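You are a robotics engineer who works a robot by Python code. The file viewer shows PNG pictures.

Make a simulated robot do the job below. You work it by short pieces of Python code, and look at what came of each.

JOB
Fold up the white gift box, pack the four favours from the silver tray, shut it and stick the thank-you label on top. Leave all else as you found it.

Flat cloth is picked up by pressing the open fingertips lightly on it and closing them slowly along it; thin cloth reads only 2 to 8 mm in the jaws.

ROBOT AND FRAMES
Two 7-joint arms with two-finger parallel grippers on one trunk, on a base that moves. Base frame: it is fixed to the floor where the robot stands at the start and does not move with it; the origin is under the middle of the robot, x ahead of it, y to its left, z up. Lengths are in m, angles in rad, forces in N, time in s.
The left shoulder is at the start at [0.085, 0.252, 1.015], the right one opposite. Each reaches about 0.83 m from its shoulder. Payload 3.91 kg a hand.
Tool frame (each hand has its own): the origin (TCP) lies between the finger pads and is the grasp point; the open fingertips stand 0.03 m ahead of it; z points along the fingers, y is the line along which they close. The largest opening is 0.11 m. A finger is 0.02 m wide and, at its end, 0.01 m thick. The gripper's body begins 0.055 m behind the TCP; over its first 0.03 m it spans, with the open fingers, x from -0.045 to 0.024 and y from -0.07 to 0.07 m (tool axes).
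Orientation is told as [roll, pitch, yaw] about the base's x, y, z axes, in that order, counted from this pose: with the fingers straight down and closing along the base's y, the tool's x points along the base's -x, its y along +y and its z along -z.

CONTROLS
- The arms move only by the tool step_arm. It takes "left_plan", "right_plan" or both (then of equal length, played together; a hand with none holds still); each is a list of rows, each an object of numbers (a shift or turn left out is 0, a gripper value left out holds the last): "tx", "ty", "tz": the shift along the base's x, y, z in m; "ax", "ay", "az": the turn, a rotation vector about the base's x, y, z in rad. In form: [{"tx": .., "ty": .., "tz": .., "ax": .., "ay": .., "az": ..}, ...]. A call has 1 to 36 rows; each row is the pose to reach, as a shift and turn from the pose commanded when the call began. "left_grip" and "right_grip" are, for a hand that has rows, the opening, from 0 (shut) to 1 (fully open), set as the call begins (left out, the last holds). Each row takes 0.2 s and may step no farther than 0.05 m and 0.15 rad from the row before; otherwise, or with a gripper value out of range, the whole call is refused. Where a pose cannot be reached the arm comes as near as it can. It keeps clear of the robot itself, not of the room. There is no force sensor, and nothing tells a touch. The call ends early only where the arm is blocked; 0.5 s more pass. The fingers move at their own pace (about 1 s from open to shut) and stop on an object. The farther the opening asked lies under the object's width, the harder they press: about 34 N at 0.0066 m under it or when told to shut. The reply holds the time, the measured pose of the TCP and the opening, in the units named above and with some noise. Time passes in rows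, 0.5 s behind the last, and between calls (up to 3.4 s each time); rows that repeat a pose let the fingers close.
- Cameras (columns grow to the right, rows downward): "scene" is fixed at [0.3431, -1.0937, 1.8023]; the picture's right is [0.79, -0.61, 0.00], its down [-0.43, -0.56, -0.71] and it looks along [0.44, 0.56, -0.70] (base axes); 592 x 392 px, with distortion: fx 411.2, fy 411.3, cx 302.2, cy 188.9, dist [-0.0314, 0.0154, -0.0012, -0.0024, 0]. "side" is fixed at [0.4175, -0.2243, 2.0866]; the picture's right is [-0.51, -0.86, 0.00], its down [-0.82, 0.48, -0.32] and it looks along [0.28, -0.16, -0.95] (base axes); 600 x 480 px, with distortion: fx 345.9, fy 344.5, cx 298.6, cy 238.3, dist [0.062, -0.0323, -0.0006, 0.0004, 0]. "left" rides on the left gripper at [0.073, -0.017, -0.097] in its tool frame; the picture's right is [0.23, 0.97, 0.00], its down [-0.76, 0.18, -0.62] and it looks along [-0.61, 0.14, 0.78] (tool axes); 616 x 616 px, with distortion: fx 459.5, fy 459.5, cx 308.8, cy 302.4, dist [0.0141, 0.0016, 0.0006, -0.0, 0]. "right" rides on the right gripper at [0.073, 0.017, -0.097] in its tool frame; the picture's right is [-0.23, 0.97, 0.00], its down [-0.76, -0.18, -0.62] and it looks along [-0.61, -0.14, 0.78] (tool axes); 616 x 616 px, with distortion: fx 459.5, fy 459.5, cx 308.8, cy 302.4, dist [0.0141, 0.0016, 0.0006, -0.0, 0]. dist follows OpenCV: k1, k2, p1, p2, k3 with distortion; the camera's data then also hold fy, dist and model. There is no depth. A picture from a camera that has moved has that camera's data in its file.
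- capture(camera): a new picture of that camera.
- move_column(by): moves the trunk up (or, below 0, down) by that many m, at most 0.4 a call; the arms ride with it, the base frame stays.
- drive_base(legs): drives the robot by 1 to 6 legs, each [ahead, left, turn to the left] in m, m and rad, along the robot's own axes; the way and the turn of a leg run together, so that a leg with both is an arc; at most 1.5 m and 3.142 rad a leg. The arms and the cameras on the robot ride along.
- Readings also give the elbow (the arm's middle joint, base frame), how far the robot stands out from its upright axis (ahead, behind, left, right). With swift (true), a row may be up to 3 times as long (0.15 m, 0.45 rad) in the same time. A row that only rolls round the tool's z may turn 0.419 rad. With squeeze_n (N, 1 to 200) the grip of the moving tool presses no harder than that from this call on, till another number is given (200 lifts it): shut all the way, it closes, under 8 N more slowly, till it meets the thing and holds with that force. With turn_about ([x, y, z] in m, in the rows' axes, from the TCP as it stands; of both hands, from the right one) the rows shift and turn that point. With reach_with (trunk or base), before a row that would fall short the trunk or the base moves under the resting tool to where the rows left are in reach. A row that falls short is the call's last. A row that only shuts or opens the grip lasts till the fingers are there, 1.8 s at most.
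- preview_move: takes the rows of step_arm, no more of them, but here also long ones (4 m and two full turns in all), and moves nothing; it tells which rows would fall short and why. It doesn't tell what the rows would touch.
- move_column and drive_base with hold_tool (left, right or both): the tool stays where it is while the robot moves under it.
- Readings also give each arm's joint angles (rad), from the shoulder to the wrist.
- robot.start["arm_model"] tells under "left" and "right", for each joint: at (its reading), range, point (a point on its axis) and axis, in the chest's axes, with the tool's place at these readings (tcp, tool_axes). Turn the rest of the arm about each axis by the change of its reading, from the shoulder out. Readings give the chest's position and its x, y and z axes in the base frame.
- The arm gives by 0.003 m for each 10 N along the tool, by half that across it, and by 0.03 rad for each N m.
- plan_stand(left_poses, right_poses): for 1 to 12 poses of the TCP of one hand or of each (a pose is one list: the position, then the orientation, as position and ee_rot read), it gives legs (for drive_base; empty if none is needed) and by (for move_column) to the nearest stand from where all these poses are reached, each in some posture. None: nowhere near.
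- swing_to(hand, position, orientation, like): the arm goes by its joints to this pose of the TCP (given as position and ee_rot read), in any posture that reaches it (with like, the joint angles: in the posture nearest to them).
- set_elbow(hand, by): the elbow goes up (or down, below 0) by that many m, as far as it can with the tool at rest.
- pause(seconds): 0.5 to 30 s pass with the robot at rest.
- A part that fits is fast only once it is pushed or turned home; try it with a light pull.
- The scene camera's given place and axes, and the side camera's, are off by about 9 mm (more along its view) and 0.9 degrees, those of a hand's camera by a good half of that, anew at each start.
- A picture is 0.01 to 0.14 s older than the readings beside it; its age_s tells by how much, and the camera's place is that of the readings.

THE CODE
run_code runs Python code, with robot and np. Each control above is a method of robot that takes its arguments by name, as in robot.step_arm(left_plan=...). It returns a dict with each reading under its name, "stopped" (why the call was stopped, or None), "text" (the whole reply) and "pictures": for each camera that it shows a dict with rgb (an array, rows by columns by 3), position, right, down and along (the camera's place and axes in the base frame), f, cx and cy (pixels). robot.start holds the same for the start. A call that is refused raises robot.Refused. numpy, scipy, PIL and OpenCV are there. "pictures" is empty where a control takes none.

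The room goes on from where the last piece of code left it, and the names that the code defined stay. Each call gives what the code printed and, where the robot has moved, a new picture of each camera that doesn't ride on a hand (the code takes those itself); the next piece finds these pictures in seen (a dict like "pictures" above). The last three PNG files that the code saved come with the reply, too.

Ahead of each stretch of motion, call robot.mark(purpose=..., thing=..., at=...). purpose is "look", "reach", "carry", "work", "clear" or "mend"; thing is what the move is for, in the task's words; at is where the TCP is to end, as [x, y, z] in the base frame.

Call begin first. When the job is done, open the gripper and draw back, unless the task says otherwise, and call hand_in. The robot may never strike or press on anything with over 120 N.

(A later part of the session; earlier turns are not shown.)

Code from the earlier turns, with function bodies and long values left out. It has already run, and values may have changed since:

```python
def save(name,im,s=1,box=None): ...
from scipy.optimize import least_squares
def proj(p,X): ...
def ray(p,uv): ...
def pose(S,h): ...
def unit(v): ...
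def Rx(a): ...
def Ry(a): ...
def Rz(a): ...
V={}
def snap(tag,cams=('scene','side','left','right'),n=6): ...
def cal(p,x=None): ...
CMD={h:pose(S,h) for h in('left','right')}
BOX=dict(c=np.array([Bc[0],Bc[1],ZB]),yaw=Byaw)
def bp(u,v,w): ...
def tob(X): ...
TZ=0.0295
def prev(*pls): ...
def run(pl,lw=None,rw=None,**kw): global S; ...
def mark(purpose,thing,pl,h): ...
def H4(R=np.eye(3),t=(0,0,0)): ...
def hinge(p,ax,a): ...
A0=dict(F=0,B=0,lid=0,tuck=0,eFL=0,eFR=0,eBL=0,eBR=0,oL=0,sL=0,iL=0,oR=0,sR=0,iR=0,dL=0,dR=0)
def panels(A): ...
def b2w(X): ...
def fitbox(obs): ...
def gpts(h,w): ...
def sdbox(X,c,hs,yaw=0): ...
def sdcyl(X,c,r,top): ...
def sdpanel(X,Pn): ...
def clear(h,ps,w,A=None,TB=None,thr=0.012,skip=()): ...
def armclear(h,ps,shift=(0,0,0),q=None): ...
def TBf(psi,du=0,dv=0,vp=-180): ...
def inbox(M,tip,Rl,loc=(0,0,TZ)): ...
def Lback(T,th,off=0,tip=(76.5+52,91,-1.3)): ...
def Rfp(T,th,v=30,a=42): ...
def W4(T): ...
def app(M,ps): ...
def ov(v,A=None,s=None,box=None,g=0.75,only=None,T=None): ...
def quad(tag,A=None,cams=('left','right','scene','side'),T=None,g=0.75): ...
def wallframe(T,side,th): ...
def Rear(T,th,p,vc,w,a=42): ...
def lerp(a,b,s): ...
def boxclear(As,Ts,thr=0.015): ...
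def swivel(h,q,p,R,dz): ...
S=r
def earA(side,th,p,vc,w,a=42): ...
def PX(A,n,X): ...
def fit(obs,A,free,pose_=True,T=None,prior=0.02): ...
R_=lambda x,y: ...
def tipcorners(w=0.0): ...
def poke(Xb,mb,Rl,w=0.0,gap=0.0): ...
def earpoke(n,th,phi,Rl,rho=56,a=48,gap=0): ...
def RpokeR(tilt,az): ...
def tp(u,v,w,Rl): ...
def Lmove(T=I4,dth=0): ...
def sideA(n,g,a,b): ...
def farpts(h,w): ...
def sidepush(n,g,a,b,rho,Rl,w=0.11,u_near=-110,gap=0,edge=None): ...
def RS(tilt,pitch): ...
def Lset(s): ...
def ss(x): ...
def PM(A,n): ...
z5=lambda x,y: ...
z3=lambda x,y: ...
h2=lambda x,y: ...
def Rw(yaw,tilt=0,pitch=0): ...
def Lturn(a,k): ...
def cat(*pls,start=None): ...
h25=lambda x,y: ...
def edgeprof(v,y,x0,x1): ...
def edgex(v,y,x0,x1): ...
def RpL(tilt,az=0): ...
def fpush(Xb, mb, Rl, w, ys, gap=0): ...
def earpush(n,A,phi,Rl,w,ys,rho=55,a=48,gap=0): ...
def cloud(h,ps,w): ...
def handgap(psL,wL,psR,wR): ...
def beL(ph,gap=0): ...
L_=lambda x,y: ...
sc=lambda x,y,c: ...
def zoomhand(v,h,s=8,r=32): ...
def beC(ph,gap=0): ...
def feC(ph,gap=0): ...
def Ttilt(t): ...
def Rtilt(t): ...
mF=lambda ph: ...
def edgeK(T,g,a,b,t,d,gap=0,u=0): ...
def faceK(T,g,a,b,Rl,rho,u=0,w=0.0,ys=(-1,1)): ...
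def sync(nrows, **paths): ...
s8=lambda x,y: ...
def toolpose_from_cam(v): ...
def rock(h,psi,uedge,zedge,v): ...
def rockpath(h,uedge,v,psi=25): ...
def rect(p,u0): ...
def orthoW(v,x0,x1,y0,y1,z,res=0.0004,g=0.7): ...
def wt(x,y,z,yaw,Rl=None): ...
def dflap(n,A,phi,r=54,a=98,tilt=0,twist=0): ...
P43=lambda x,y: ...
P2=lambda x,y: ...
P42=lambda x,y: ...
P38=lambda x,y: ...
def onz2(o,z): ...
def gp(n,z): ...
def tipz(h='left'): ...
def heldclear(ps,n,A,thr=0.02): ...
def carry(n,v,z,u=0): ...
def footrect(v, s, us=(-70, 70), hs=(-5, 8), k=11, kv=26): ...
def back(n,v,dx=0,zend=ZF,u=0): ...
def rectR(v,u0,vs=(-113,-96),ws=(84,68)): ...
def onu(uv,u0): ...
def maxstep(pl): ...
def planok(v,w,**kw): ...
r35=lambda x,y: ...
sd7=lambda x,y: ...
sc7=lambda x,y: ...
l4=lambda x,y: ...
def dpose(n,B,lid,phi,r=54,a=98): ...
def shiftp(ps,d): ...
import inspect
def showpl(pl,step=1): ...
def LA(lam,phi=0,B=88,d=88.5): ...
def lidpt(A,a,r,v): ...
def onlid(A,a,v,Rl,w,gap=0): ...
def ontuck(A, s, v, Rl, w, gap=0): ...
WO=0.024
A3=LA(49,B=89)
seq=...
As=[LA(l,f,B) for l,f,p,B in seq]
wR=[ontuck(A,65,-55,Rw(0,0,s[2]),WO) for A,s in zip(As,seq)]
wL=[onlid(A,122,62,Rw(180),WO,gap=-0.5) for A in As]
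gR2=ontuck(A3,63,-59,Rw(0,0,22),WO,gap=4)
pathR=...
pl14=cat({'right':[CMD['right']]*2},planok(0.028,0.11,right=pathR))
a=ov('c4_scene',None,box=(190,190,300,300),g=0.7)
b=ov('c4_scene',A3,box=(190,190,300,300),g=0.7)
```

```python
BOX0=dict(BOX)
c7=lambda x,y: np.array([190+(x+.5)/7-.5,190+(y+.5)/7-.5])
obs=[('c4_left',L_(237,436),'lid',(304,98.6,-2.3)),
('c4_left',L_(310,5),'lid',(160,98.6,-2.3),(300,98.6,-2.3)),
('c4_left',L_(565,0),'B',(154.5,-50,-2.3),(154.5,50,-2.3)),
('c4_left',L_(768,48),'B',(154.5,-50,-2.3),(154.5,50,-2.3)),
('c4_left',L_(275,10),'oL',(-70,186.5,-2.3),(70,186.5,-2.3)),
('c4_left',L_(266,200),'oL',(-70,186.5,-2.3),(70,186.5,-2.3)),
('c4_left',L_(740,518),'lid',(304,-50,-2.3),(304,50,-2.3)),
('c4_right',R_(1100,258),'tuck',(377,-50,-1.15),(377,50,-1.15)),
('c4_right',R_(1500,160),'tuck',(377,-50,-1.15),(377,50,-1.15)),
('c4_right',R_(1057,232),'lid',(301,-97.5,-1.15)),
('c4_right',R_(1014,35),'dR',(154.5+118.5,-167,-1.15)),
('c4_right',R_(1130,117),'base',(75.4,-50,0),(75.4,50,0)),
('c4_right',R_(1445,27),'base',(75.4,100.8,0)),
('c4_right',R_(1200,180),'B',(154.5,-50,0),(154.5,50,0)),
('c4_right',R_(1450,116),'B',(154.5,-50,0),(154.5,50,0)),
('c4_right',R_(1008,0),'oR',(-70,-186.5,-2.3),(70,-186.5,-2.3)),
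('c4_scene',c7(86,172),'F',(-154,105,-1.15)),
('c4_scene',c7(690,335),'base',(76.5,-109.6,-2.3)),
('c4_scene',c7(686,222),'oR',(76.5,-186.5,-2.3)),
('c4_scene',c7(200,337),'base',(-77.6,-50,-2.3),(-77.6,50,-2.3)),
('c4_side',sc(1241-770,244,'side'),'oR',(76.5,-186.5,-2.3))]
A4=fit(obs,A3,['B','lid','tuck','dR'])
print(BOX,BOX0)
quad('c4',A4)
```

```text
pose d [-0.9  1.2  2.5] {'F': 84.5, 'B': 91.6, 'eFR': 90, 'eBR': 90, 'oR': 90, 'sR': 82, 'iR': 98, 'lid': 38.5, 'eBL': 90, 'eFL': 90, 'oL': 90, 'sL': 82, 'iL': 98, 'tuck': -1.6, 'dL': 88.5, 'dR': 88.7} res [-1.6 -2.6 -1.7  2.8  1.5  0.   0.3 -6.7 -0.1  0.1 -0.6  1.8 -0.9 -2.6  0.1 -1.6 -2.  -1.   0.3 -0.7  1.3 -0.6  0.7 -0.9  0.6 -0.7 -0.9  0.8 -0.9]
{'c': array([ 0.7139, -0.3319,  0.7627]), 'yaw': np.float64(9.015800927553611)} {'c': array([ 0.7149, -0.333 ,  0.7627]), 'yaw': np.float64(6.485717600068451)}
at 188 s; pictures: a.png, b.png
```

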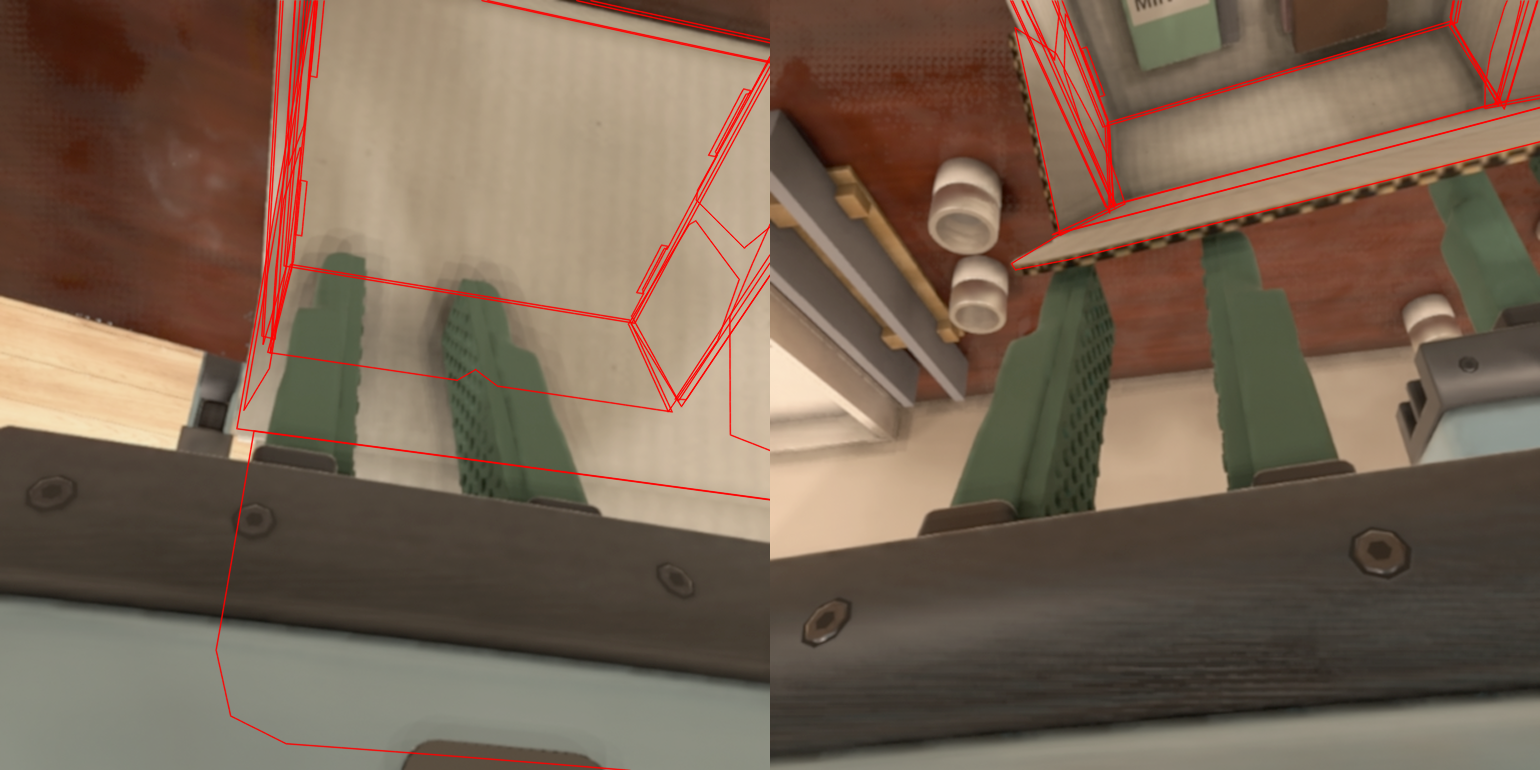

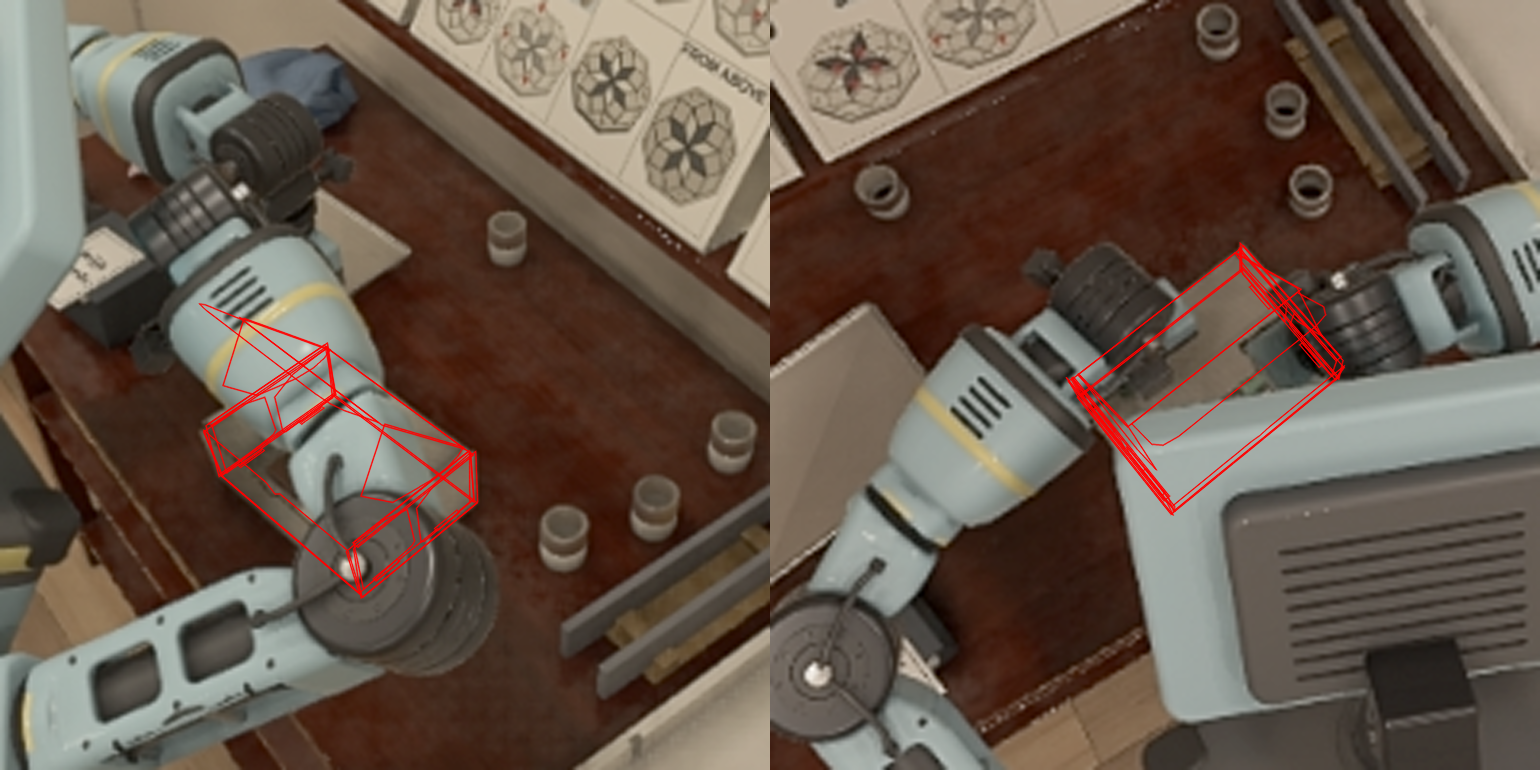

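```python
BOX.update(BOX0)
def fit6(obs,A,free,tilt=True,twist=False,prior=0.05):
    A=dict(A); x0=np.array([0,0,0,0,0,0,0]+[{**A0,**A}[k] for k in free],float)
    def res(x):
        B={**A,**dict(zip(free,x[7:]))}; M=H4(Rz(x[2])@(Rx(x[3])@Ry(x[4]) if tilt else np.eye(3)),(x[0],x[1],x[5] if tilt else 0)); out=[]
        for o in obs:
            v,uv,n=o[:3]; p=cal(V[v]); P_=PM(B,n)
            if twist and n in('lid','tuck','dL','dR'):
                ML=PM(B,'lid'); P_=ML@hinge((154.5,0,-1.15),(1,0,0),x[6])@np.linalg.inv(ML)@P_
            W=[b2w((M@P_@np.r_[X,1])[:3]) for X in o[3:]]; wt=0.7 if p['cam'] in('scene','side') else 1
            r=ray(p,uv)[0]; r=r/np.linalg.norm(r); c=p['position']
            if len(W)==1: out+=list((proj(p,W[0])[0]-uv)*((W[0]-c)@p['along'])/p['f']*1000*wt)
            else: out.append((W[0]-c)@unit(np.cross(r,W[1]-W[0]))*1000*wt)
        return np.r_[out,(x-x0)*prior]
    s=least_squares(res,x0); x=s.x; print('du,dv,yaw,roll,pitch,dz,twist',x[:7].round(1),dict(zip(free,x[7:].round(1))),'res',s.fun[:-len(x)].round(1),'cost %.1f'%s.cost)
    return x
for t,tw in((0,0),(1,0),(0,1),(1,1)): fit6(obs,A3,['B','lid','tuck','dR'],t,tw)
ims=[ov(t+'_scene',None,box=(195,195,245,245),s=10,g=0.6) for t in('c0','c3','c4')]
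ims2=[ov(t+'_scene',None,box=(255,200,305,250),s=10,g=0.6) for t in('c2','c3','c4')]
save('a.png',np.concatenate([np.concatenate(ims,1),np.concatenate(ims2,1)],0))
save('b.png',np.concatenate([ov('c3_left'),ov('c4_left')],1))
```

```text
du,dv,yaw,roll,pitch,dz,twist [-1.6  1.2  2.5  0.  -0.   0.  -0. ] {'B': np.float64(91.2), 'lid': np.float64(38.9), 'tuck': np.float64(-1.8), 'dR': np.float64(88.7)} res [-1.6 -2.3  1.6 -2.7 -1.7 -0.  -0.3  6.5  0.1 -0.1 -0.7  1.5 -0.9 -2.4 -0.7 -1.1 -2.3  0.8 -0.4  0.7  1.4 -0.5  0.6 -1.   0.5 -0.6  0.9  1.4 -0.8] cost 44.1
du,dv,yaw,roll,pitch,dz,twist [-1.9  1.3  2.4  0.2 -1.   0.9  0. ] {'B': np.float64(89.9), 'lid': np.float64(39.5), 'tuck': np.float64(-1.7), 'dR': np.float64(89.1)} res [-1.5 -0.5  1.5 -2.7 -1.8 -0.1 -0.3  4.9 -0.1  0.1 -1.5  2.  -0.8 -2.4  0.  -0.3 -0.9  2.2  1.4  0.7  0.6  0.1  0.3 -1.6 -0.3 -0.7  0.7  2.4 -0.4] cost 34.9
du,dv,yaw,roll,pitch,dz,twist [-1.5  1.5  2.3 -0.   0.   0.   2.5] {'B': np.float64(91.3), 'lid': np.float64(40.6), 'tuck': np.float64(-6.3), 'dR': np.float64(90.4)} res [-0.8 -1.9  1.  -2.7 -1.9 -0.1 -0.6  6.2  1.7 -1.7 -0.5  1.  -0.5 -1.5 -0.9 -1.1 -1.9  0.7 -0.3  0.3  1.4 -0.9  0.4 -0.8  0.3 -0.5  1.   1.5 -0.7] cost 39.6
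du,dv,yaw,roll,pitch,dz,twist [-1.8  1.5  2.2  0.1 -1.   0.8  2.4] {'B': np.float64(90.0), 'lid': np.float64(41.1), 'tuck': np.float64(-6.2), 'dR': np.float64(90.7)} res [-0.9 -0.3  1.  -2.7 -2.1 -0.2 -0.6  4.7  1.5 -1.5 -1.2  1.3 -0.5 -1.5 -0.1 -0.4 -0.6  2.   1.4  0.3  0.6 -0.1  0.2 -1.5 -0.5 -0.6  0.8  2.4 -0.3] cost 31.4
at 188 s; pictures: a.png, b.png
```

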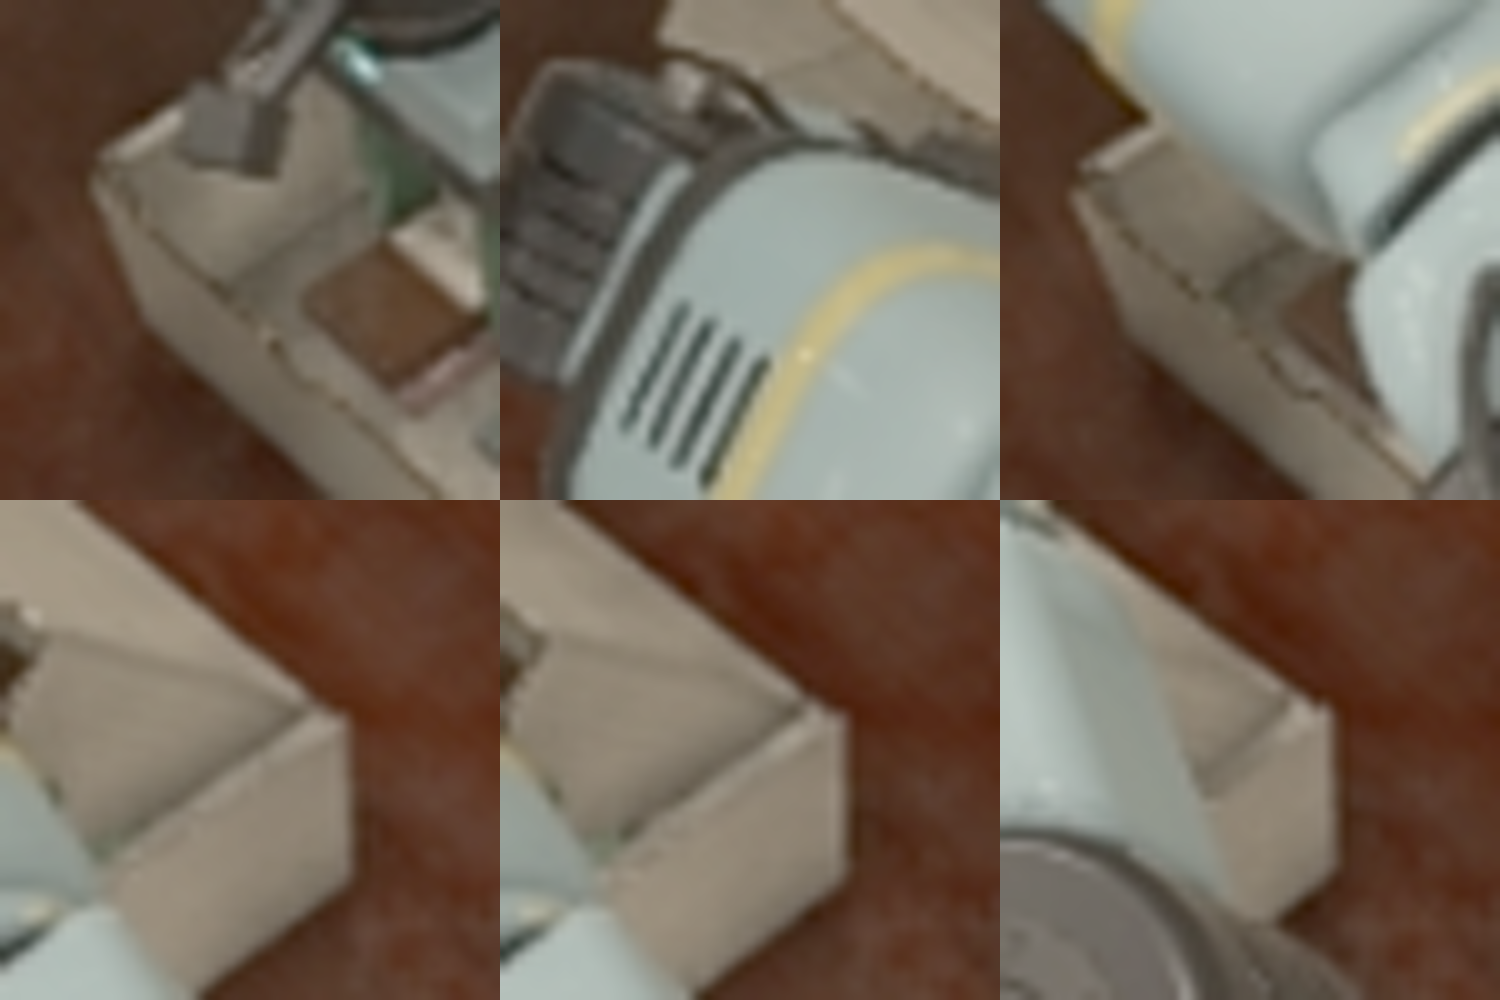

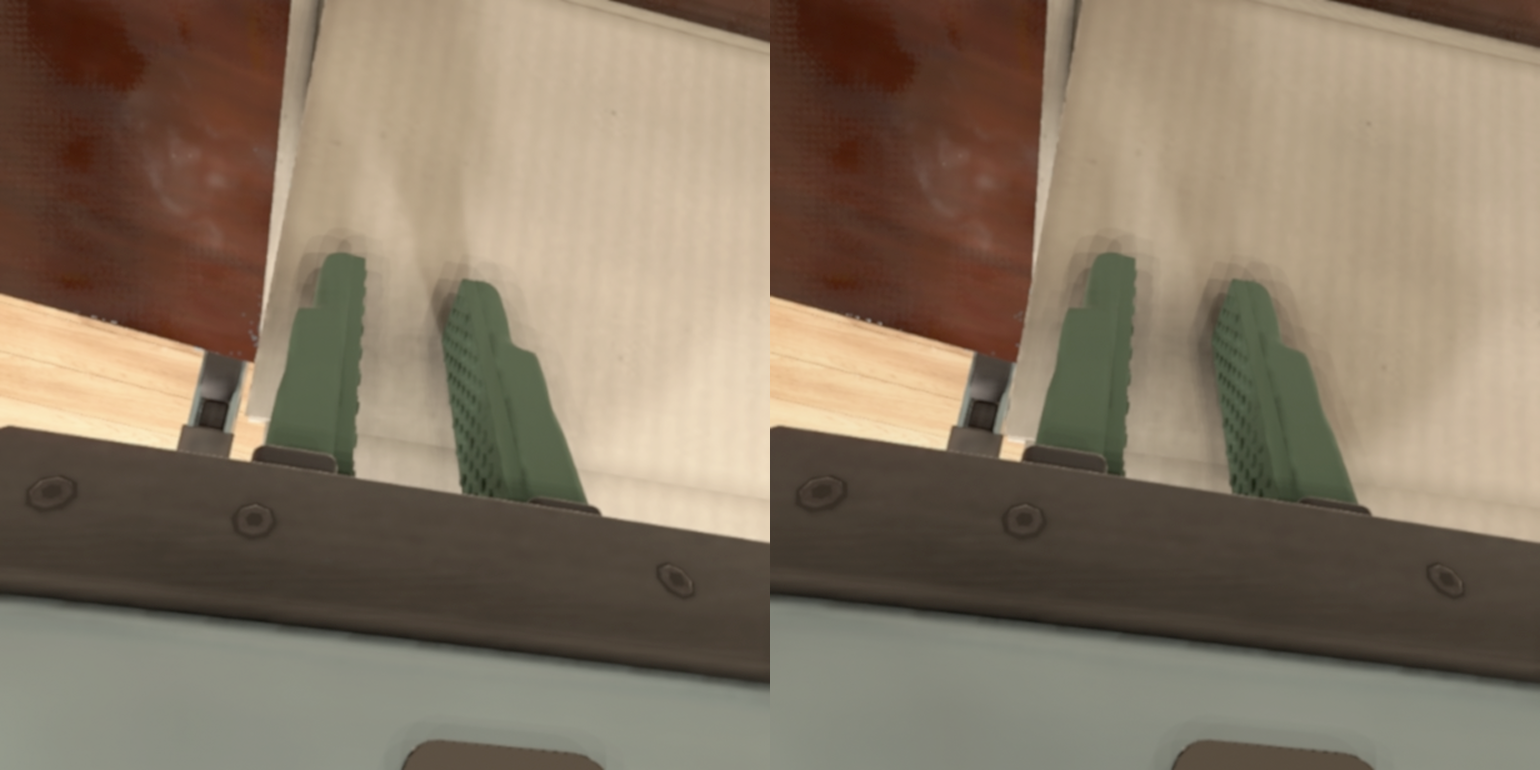

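```python
BOX['c']=bp(-2.3,1.6,0); BOX['yaw']+=1.8
A4=fit(obs,A3,['B','lid','tuck'],pose_=False)
def inpanel(h,A,n,w):
    p,R=pose(S,h); C=np.array([[x,s*(w/2+0.0045),TZ-0.002] for s in(1,-1) for x in(-.0095,.0095)])@R.T+p
    Mi=np.linalg.inv(PM(A,n)); X=tob(C)@Mi[:3,:3].T+Mi[:3,3]; return (X-[154.5 if n=='lid' else 304,0,-2.3]).round(1)
print(inpanel('left',A4,'lid',WO)); print(inpanel('right',A4,'tuck',WO))
quad('c4',A4,cams=('left','right'))
```

```text
pose d [0. 0. 0.] {'F': 84.5, 'B': 90.6, 'eFR': 90, 'eBR': 90, 'oR': 90, 'sR': 82, 'iR': 98, 'lid': 39.0, 'eBL': 90, 'eFL': 90, 'oL': 90, 'sL': 82, 'iL': 98, 'tuck': -0.4, 'dL': 88.5, 'dR': 88.5} res [-2.5 -3.7 -1.4  2.6  2.2 -0.3  0.9 -6.4  0.2 -0.2 -0.1  2.  -0.5 -3.3  2.2 -2.3 -1.9 -0.5 -0.4  0.2  0.8 -1.  -0.1  0.1 -0.2  0.3 -0.6  1.9  0. ]
[[117.6  42.8  -1.9]
 [105.6  42.2 -16.5]
 [117.   75.8  -2.8]
 [104.9  75.1 -17.5]]
[[ 57.3 -40.9 -18.4]
 [ 63.  -40.4  -0.3]
 [ 58.  -73.9 -17.8]
 [ 63.7 -73.4   0.4]]
at 188 s; pictures: a.png
```

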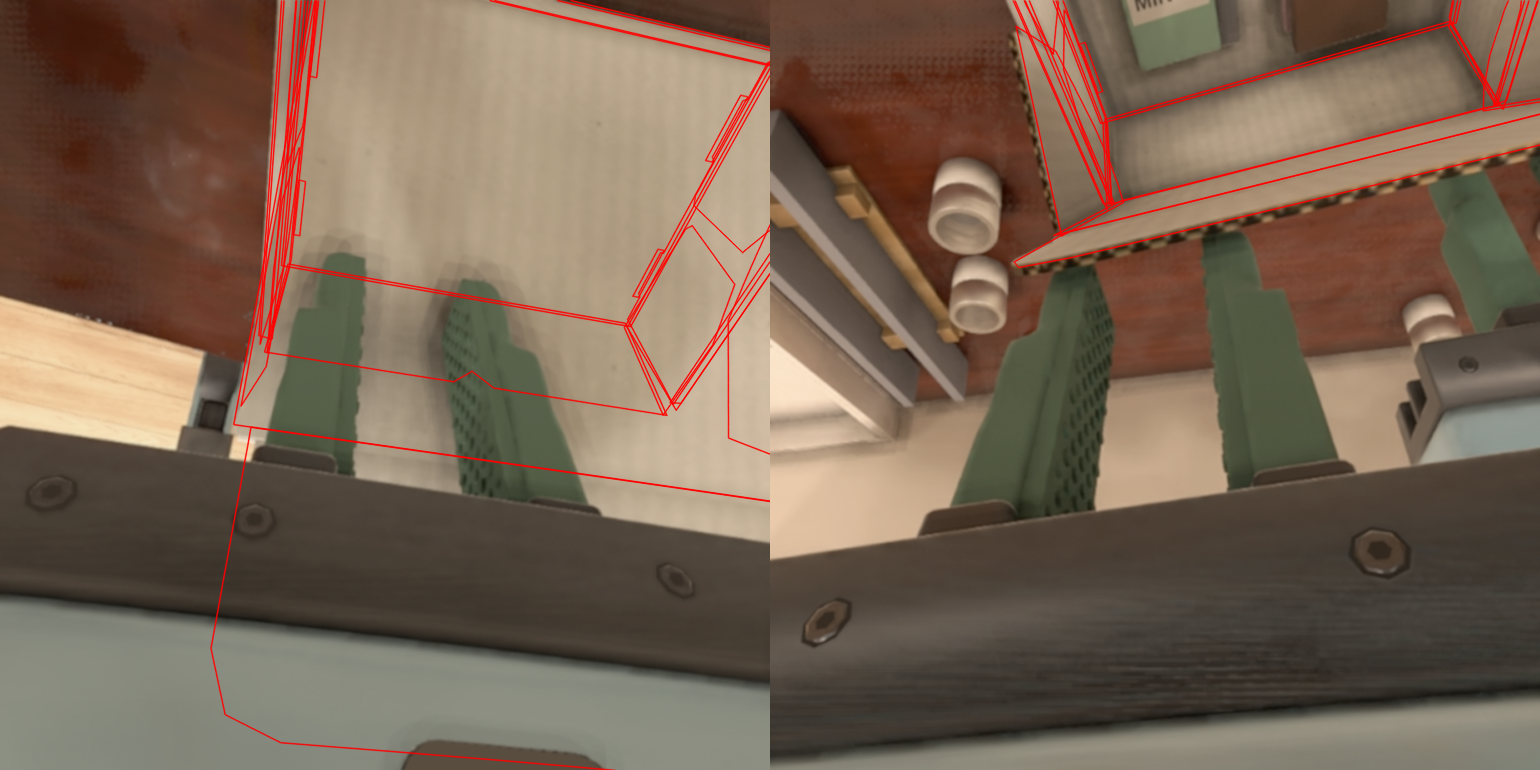

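```python
seq=[(49.5,12,23,90),(48.5,25,24,90),(47.5,38,25,90),(46.5,50,25,90),(45,62,25,90),(43.5,74,25,89.5),(41.5,85,24,89),(39,94,23,89),(36,102,21,88.5),(32.5,106.5,19,88)]
As=[LA(l,f,B) for l,f,p,B in seq]
wR=[ontuck(A,63.5,-58,Rw(0,0,s[2]),WO) for A,s in zip(As,seq)]
wL=[onlid(A,117.5,60,Rw(180),WO,gap=g) for A,g in zip(As,np.linspace(1.2,-0.8,len(As)))]
print(tob(CMD['left'][0]).round(1),tob(CMD['right'][0]).round(1))
for A,s,r,l in zip(As,seq,wR,wL):
    T=panels(A)['tuck']; print(s,'hinge',T[0,[0,2]].round(0),'tip',T[3,[0,2]].round(0),'R',tob(r[0]).round(0),'L',tob(l[0]).round(0))
pl15=sync([1.8,1.3,1.2,1.2,1.2,1.2,1.1,1.1,1.2,1.7],left=wL,right=wR)
handgap(pl15['left'],WO,pl15['right'],WO); print(maxstep(pl15))
mark('work','tuck flap of the gift box lid',pl15,'right')
run(pl15)
A5=As[-1]; snap('c5'); quad('c5',A5)
```

```text
[ 12.8  60.  197.5] [-58.7 -58.8 269.6]
(49.5, 12, 23, 90) hinge [-21. 190.] tip [-79. 234.] R [-72. -58. 259.] L [ 11.  60. 195.]
(48.5, 25, 24, 90) hinge [-23. 188.] tip [-90. 217.] R [-83. -58. 244.] L [ 10.  60. 194.]
(47.5, 38, 25, 90) hinge [-25. 186.] tip [-97. 198.] R [-90. -58. 228.] L [  8.  60. 192.]
(46.5, 50, 25, 90) hinge [-26. 184.] tip [-99. 180.] R [-93. -58. 212.] L [  6.  60. 191.]
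(45, 62, 25, 90) hinge [-29. 181.] tip [-99. 160.] R [-93. -58. 194.] L [  4.  60. 188.]
(43.5, 74, 25, 89.5) hinge [-31. 179.] tip [-94. 142.] R [-91. -58. 179.] L [  2.  60. 186.]
(41.5, 85, 24, 89) hinge [-33. 175.] tip [-86. 125.] R [-88. -58. 167.] L [  0.  60. 183.]
(39, 94, 23, 89) hinge [-37. 170.] tip [-79. 110.] R [-85. -58. 156.] L [ -3.  60. 179.]
(36, 102, 21, 88.5) hinge [-41. 164.] tip [-71.  98.] R [-81. -58. 146.] L [ -7.  60. 174.]
(32.5, 106.5, 19, 88) hinge [-46. 157.] tip [-66.  87.] R [-78. -58. 137.] L [-10.  60. 168.]
hand gap 26 ('body', 'body', 12)
[(np.float64(0.005), np.float64(0.017)), (np.float64(0.015), np.float64(0.026))]
EXTRA ["left joints allow a turn about the tool's z of: [4.538, -1.745]", "right joints allow a turn about the tool's z of: [1.396, -4.538]"]
t 191.2 chest [ 0.2776 -0.3038  1.0244]
  left box [ -9.8  60.4 168. ] dev mm [0.3 0.4 0.3] rot [ 0.003 -0.003 -0.001] w 0.024 q [ 2.5   0.31 -1.64  1.69 -1.27  1.57  1.51] el [0.6  0.02 1.11]
  right box [-80.4 -60.  136.3] dev mm [-1.7 -2.3 -0.3] rot [ 0.001 -0.004  0.001] w 0.0238 q [ 2.48  0.6  -1.66  2.26  1.48 -1.46  1.53] el [ 0.57 -0.72  1.1 ]
at 191 s; pictures: scene, side, a.png, b.png
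```

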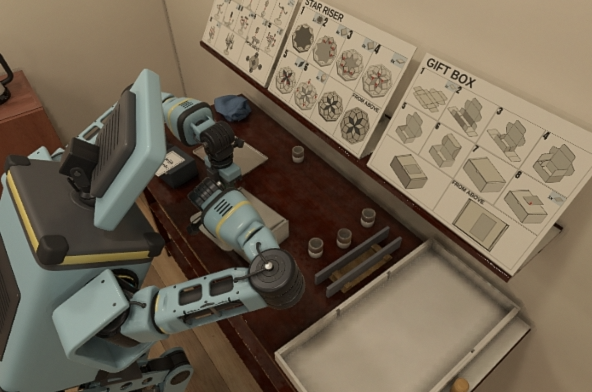

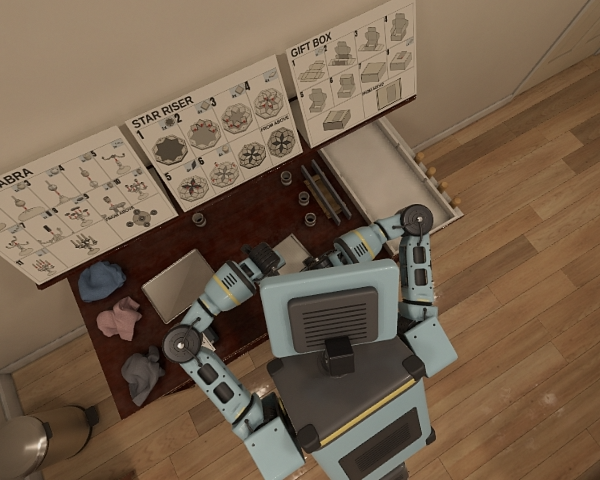

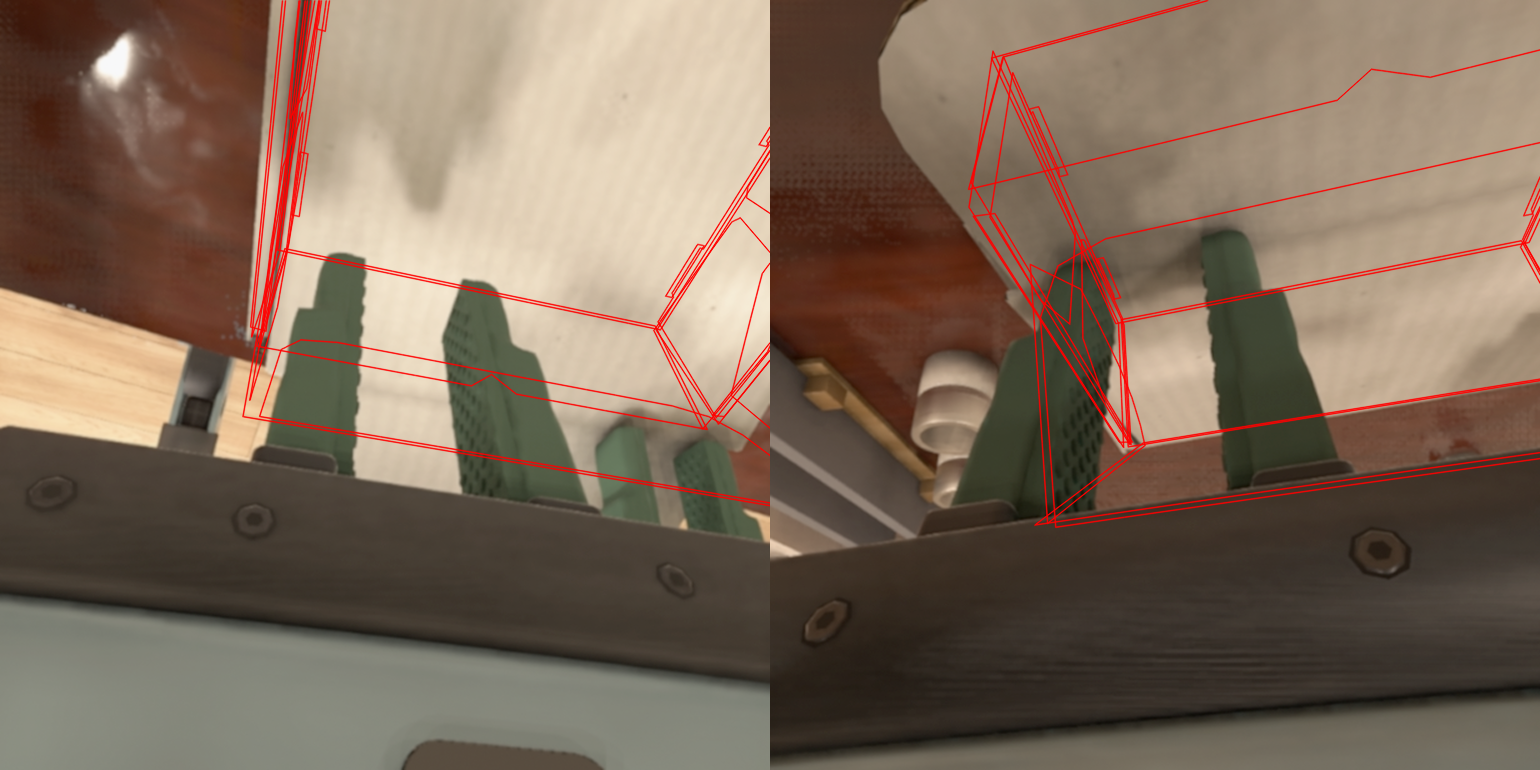

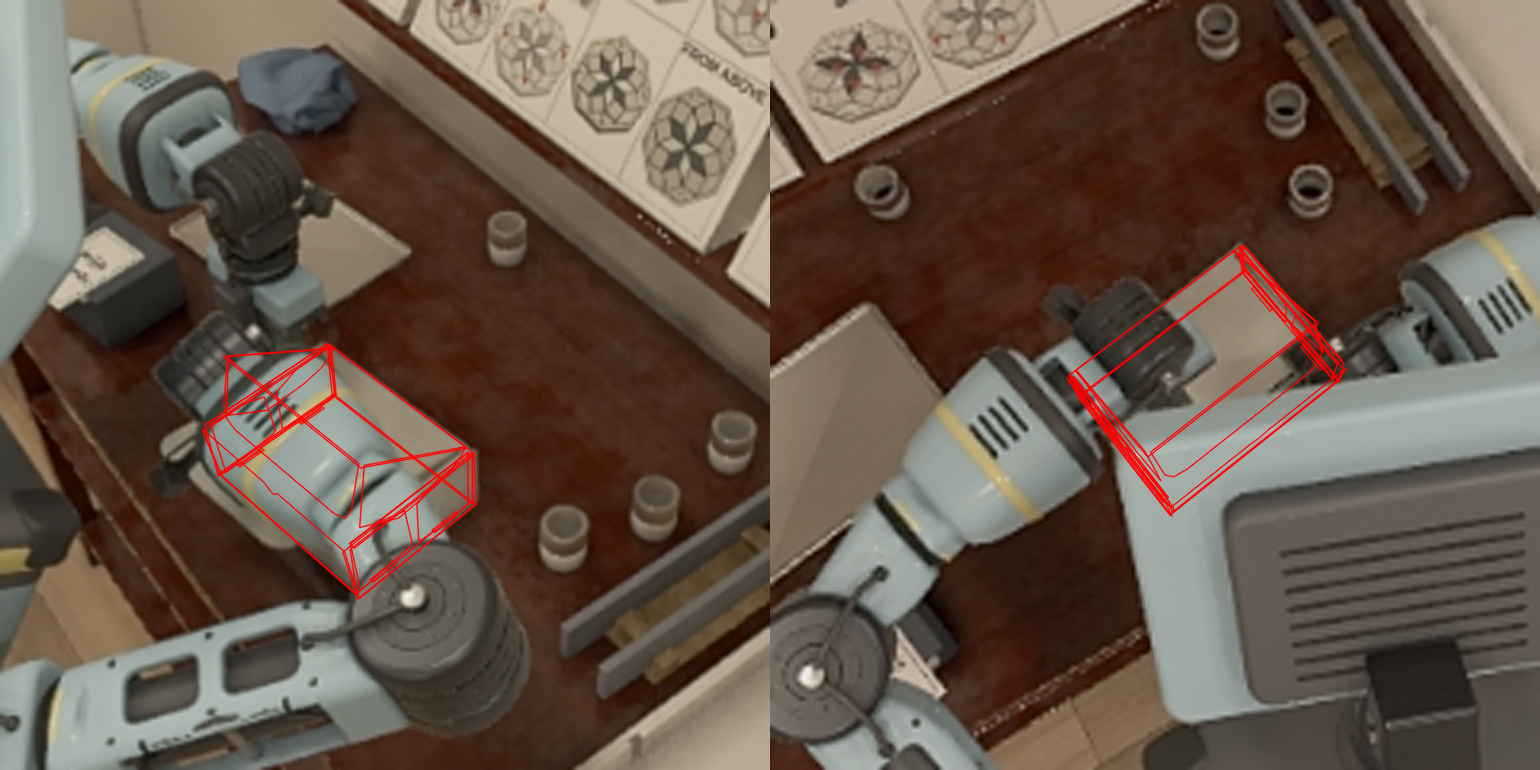

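```python
quad('c5',None)
```

```text
at 191 s; pictures: a.png, b.png
```

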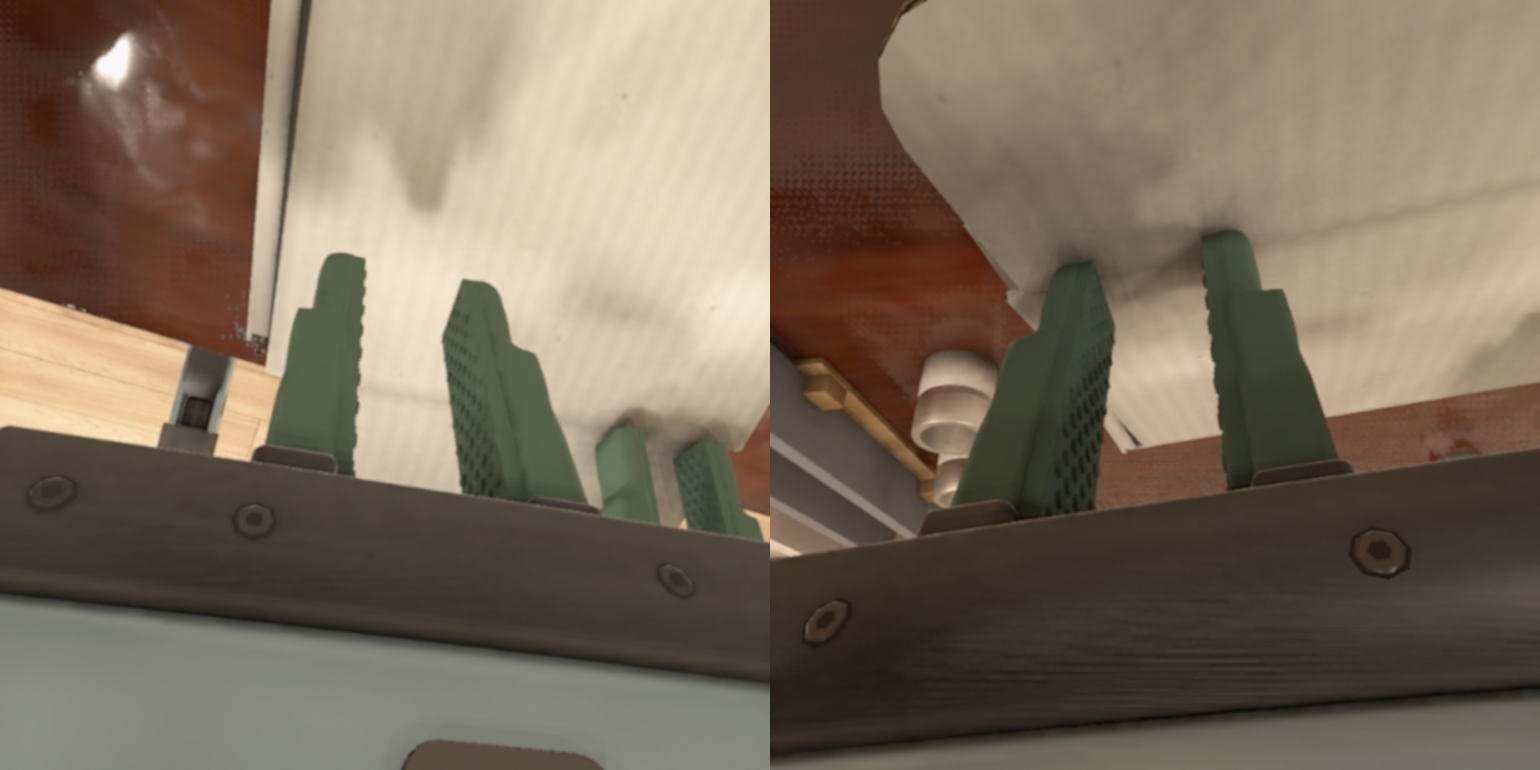

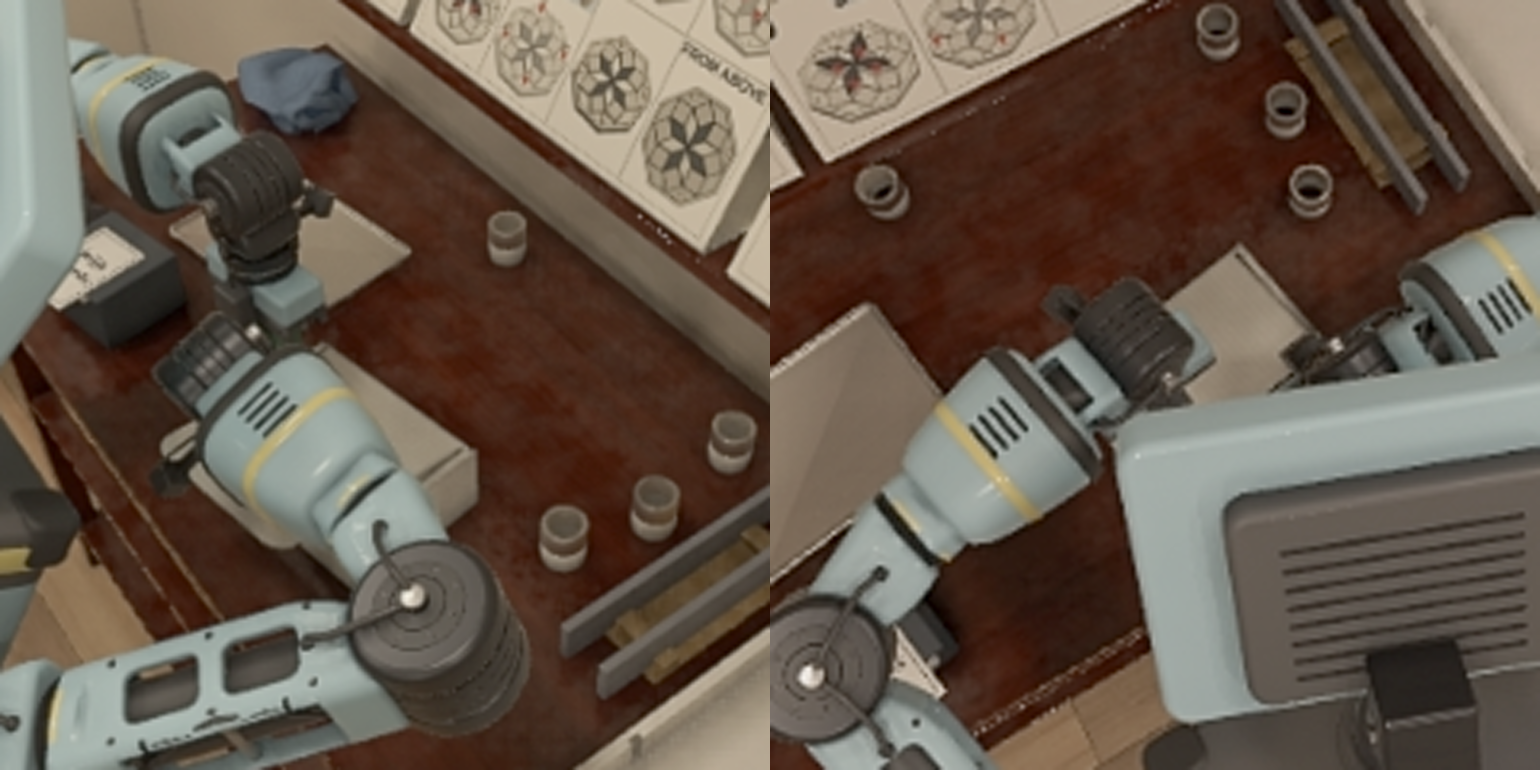

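```python
obs=[('c5_left',L_(266,372),'lid',(304,98.6,-2.3)),
('c5_left',L_(310,5),'lid',(160,98.6,-2.3),(300,98.6,-2.3)),
('c5_left',L_(742,448),'lid',(304,-98.6,-2.3)),
('c5_left',L_(268,10),'oL',(-70,186.5,-2.3),(70,186.5,-2.3)),
('c5_left',L_(248,332),'oL',(-76.5,186.5,-2.3)),
('c5_right',R_(1006,291),'lid',(304,-98.6,-2.3)),
('c5_right',R_(1124,453),'oR',(76.5,-186.5,-2.3)),
('c5_right',R_(1200,438),'B',(154.5,-50,-2.3),(154.5,50,-2.3)),
('c5_right',R_(1530,385),'B',(154.5,-50,-2.3),(154.5,50,-2.3)),
('c5_right',R_(1500,192),'lid',(304,-50,-2.3),(304,50,-2.3)),
('c5_right',R_(920,177),'tuck',(310,-93,-2.3),(350,-93,-2.3)),
('c5_right',R_(905,8),'tuck',(377,-73,-1.15)),
('c5_scene',sc(477,451,'scene'),'oR',(76.5,-186.5,-2.3)),
('c5_scene',sc(479,502,'scene'),'base',(76.5,-109.6,-2.3)),
('c5_scene',sc(230,510,'scene'),'tuck',(377,-50,-1.15),(377,50,-1.15)),
('c5_side',sc(1240-770,243,'side'),'oR',(76.5,-186.5,-2.3))]
x=fit6(obs,LA(11,10),['B','lid','tuck'],False); x=fit6(obs,LA(11,10),['B','lid','tuck'],True)
A5=fit(obs,LA(11,10),['B','lid','tuck'],pose_=False)
print(inpanel('right',A5,'tuck',WO)); print(inpanel('left',A5,'lid',WO))
quad('c5',A5)
```

```text
du,dv,yaw,roll,pitch,dz,twist [ 2.9  0.5  1.2  0.   0.  -0.  -0. ] {'B': np.float64(92.3), 'lid': np.float64(78.1), 'tuck': np.float64(-3.6)} res [-0.1 -0.9  0.2  0.2 -0.1  1.   0.3 -0.2 -0.7  1.6  0.3 -1.4 -1.2 -2.4 -1.5 -1.2  2.6 -0.3 -0.4 -0.1 -0.4  0.2 -0.6 -0.1 -1.1] cost 13.8
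du,dv,yaw,roll,pitch,dz,twist [ 4.1  1.4  1.   0.7 -0.9  0.9  0. ] {'B': np.float64(92.2), 'lid': np.float64(77.8), 'tuck': np.float64(-4.7)} res [-0.2  0.3  0.2 -0.2 -0.2  0.8 -0.   0.2 -1.1  0.8 -0.  -0.9 -0.3  0.4 -1.  -1.2  2.2 -0.3 -0.4 -0.2 -0.4 -0.8 -0.4  0.2 -1.2] cost 7.1
pose d [0. 0. 0.] {'F': 84.5, 'B': 90.3, 'eFR': 90, 'eBR': 90, 'oR': 90, 'sR': 82, 'iR': 98, 'lid': 79.7, 'eBL': 90, 'eFL': 90, 'oL': 90, 'sL': 82, 'iL': 98, 'tuck': -5.1, 'dL': 88.5, 'dR': 88.5} res [-1.2 -2.   1.  -1.7  2.2 -2.6 -0.9  0.1 -0.7  0.9 -3.1 -3.2  1.9  1.6  0.4  0.9  4.7 -0.4 -1.4  1.9 -1.4  2.2 -0.2  2.4  0.5]
[[ -5.6 -43.5 -11.4]
 [ 10.  -43.5  -0.7]
 [ -5.7 -76.5 -11.4]
 [ 10.  -76.5  -0.7]]
[[105.   44.  -44.9]
 [ 86.3  44.  -48.3]
 [104.9  77.  -45. ]
 [ 86.2  77.  -48.4]]
at 191 s; pictures: a.png, b.png
```

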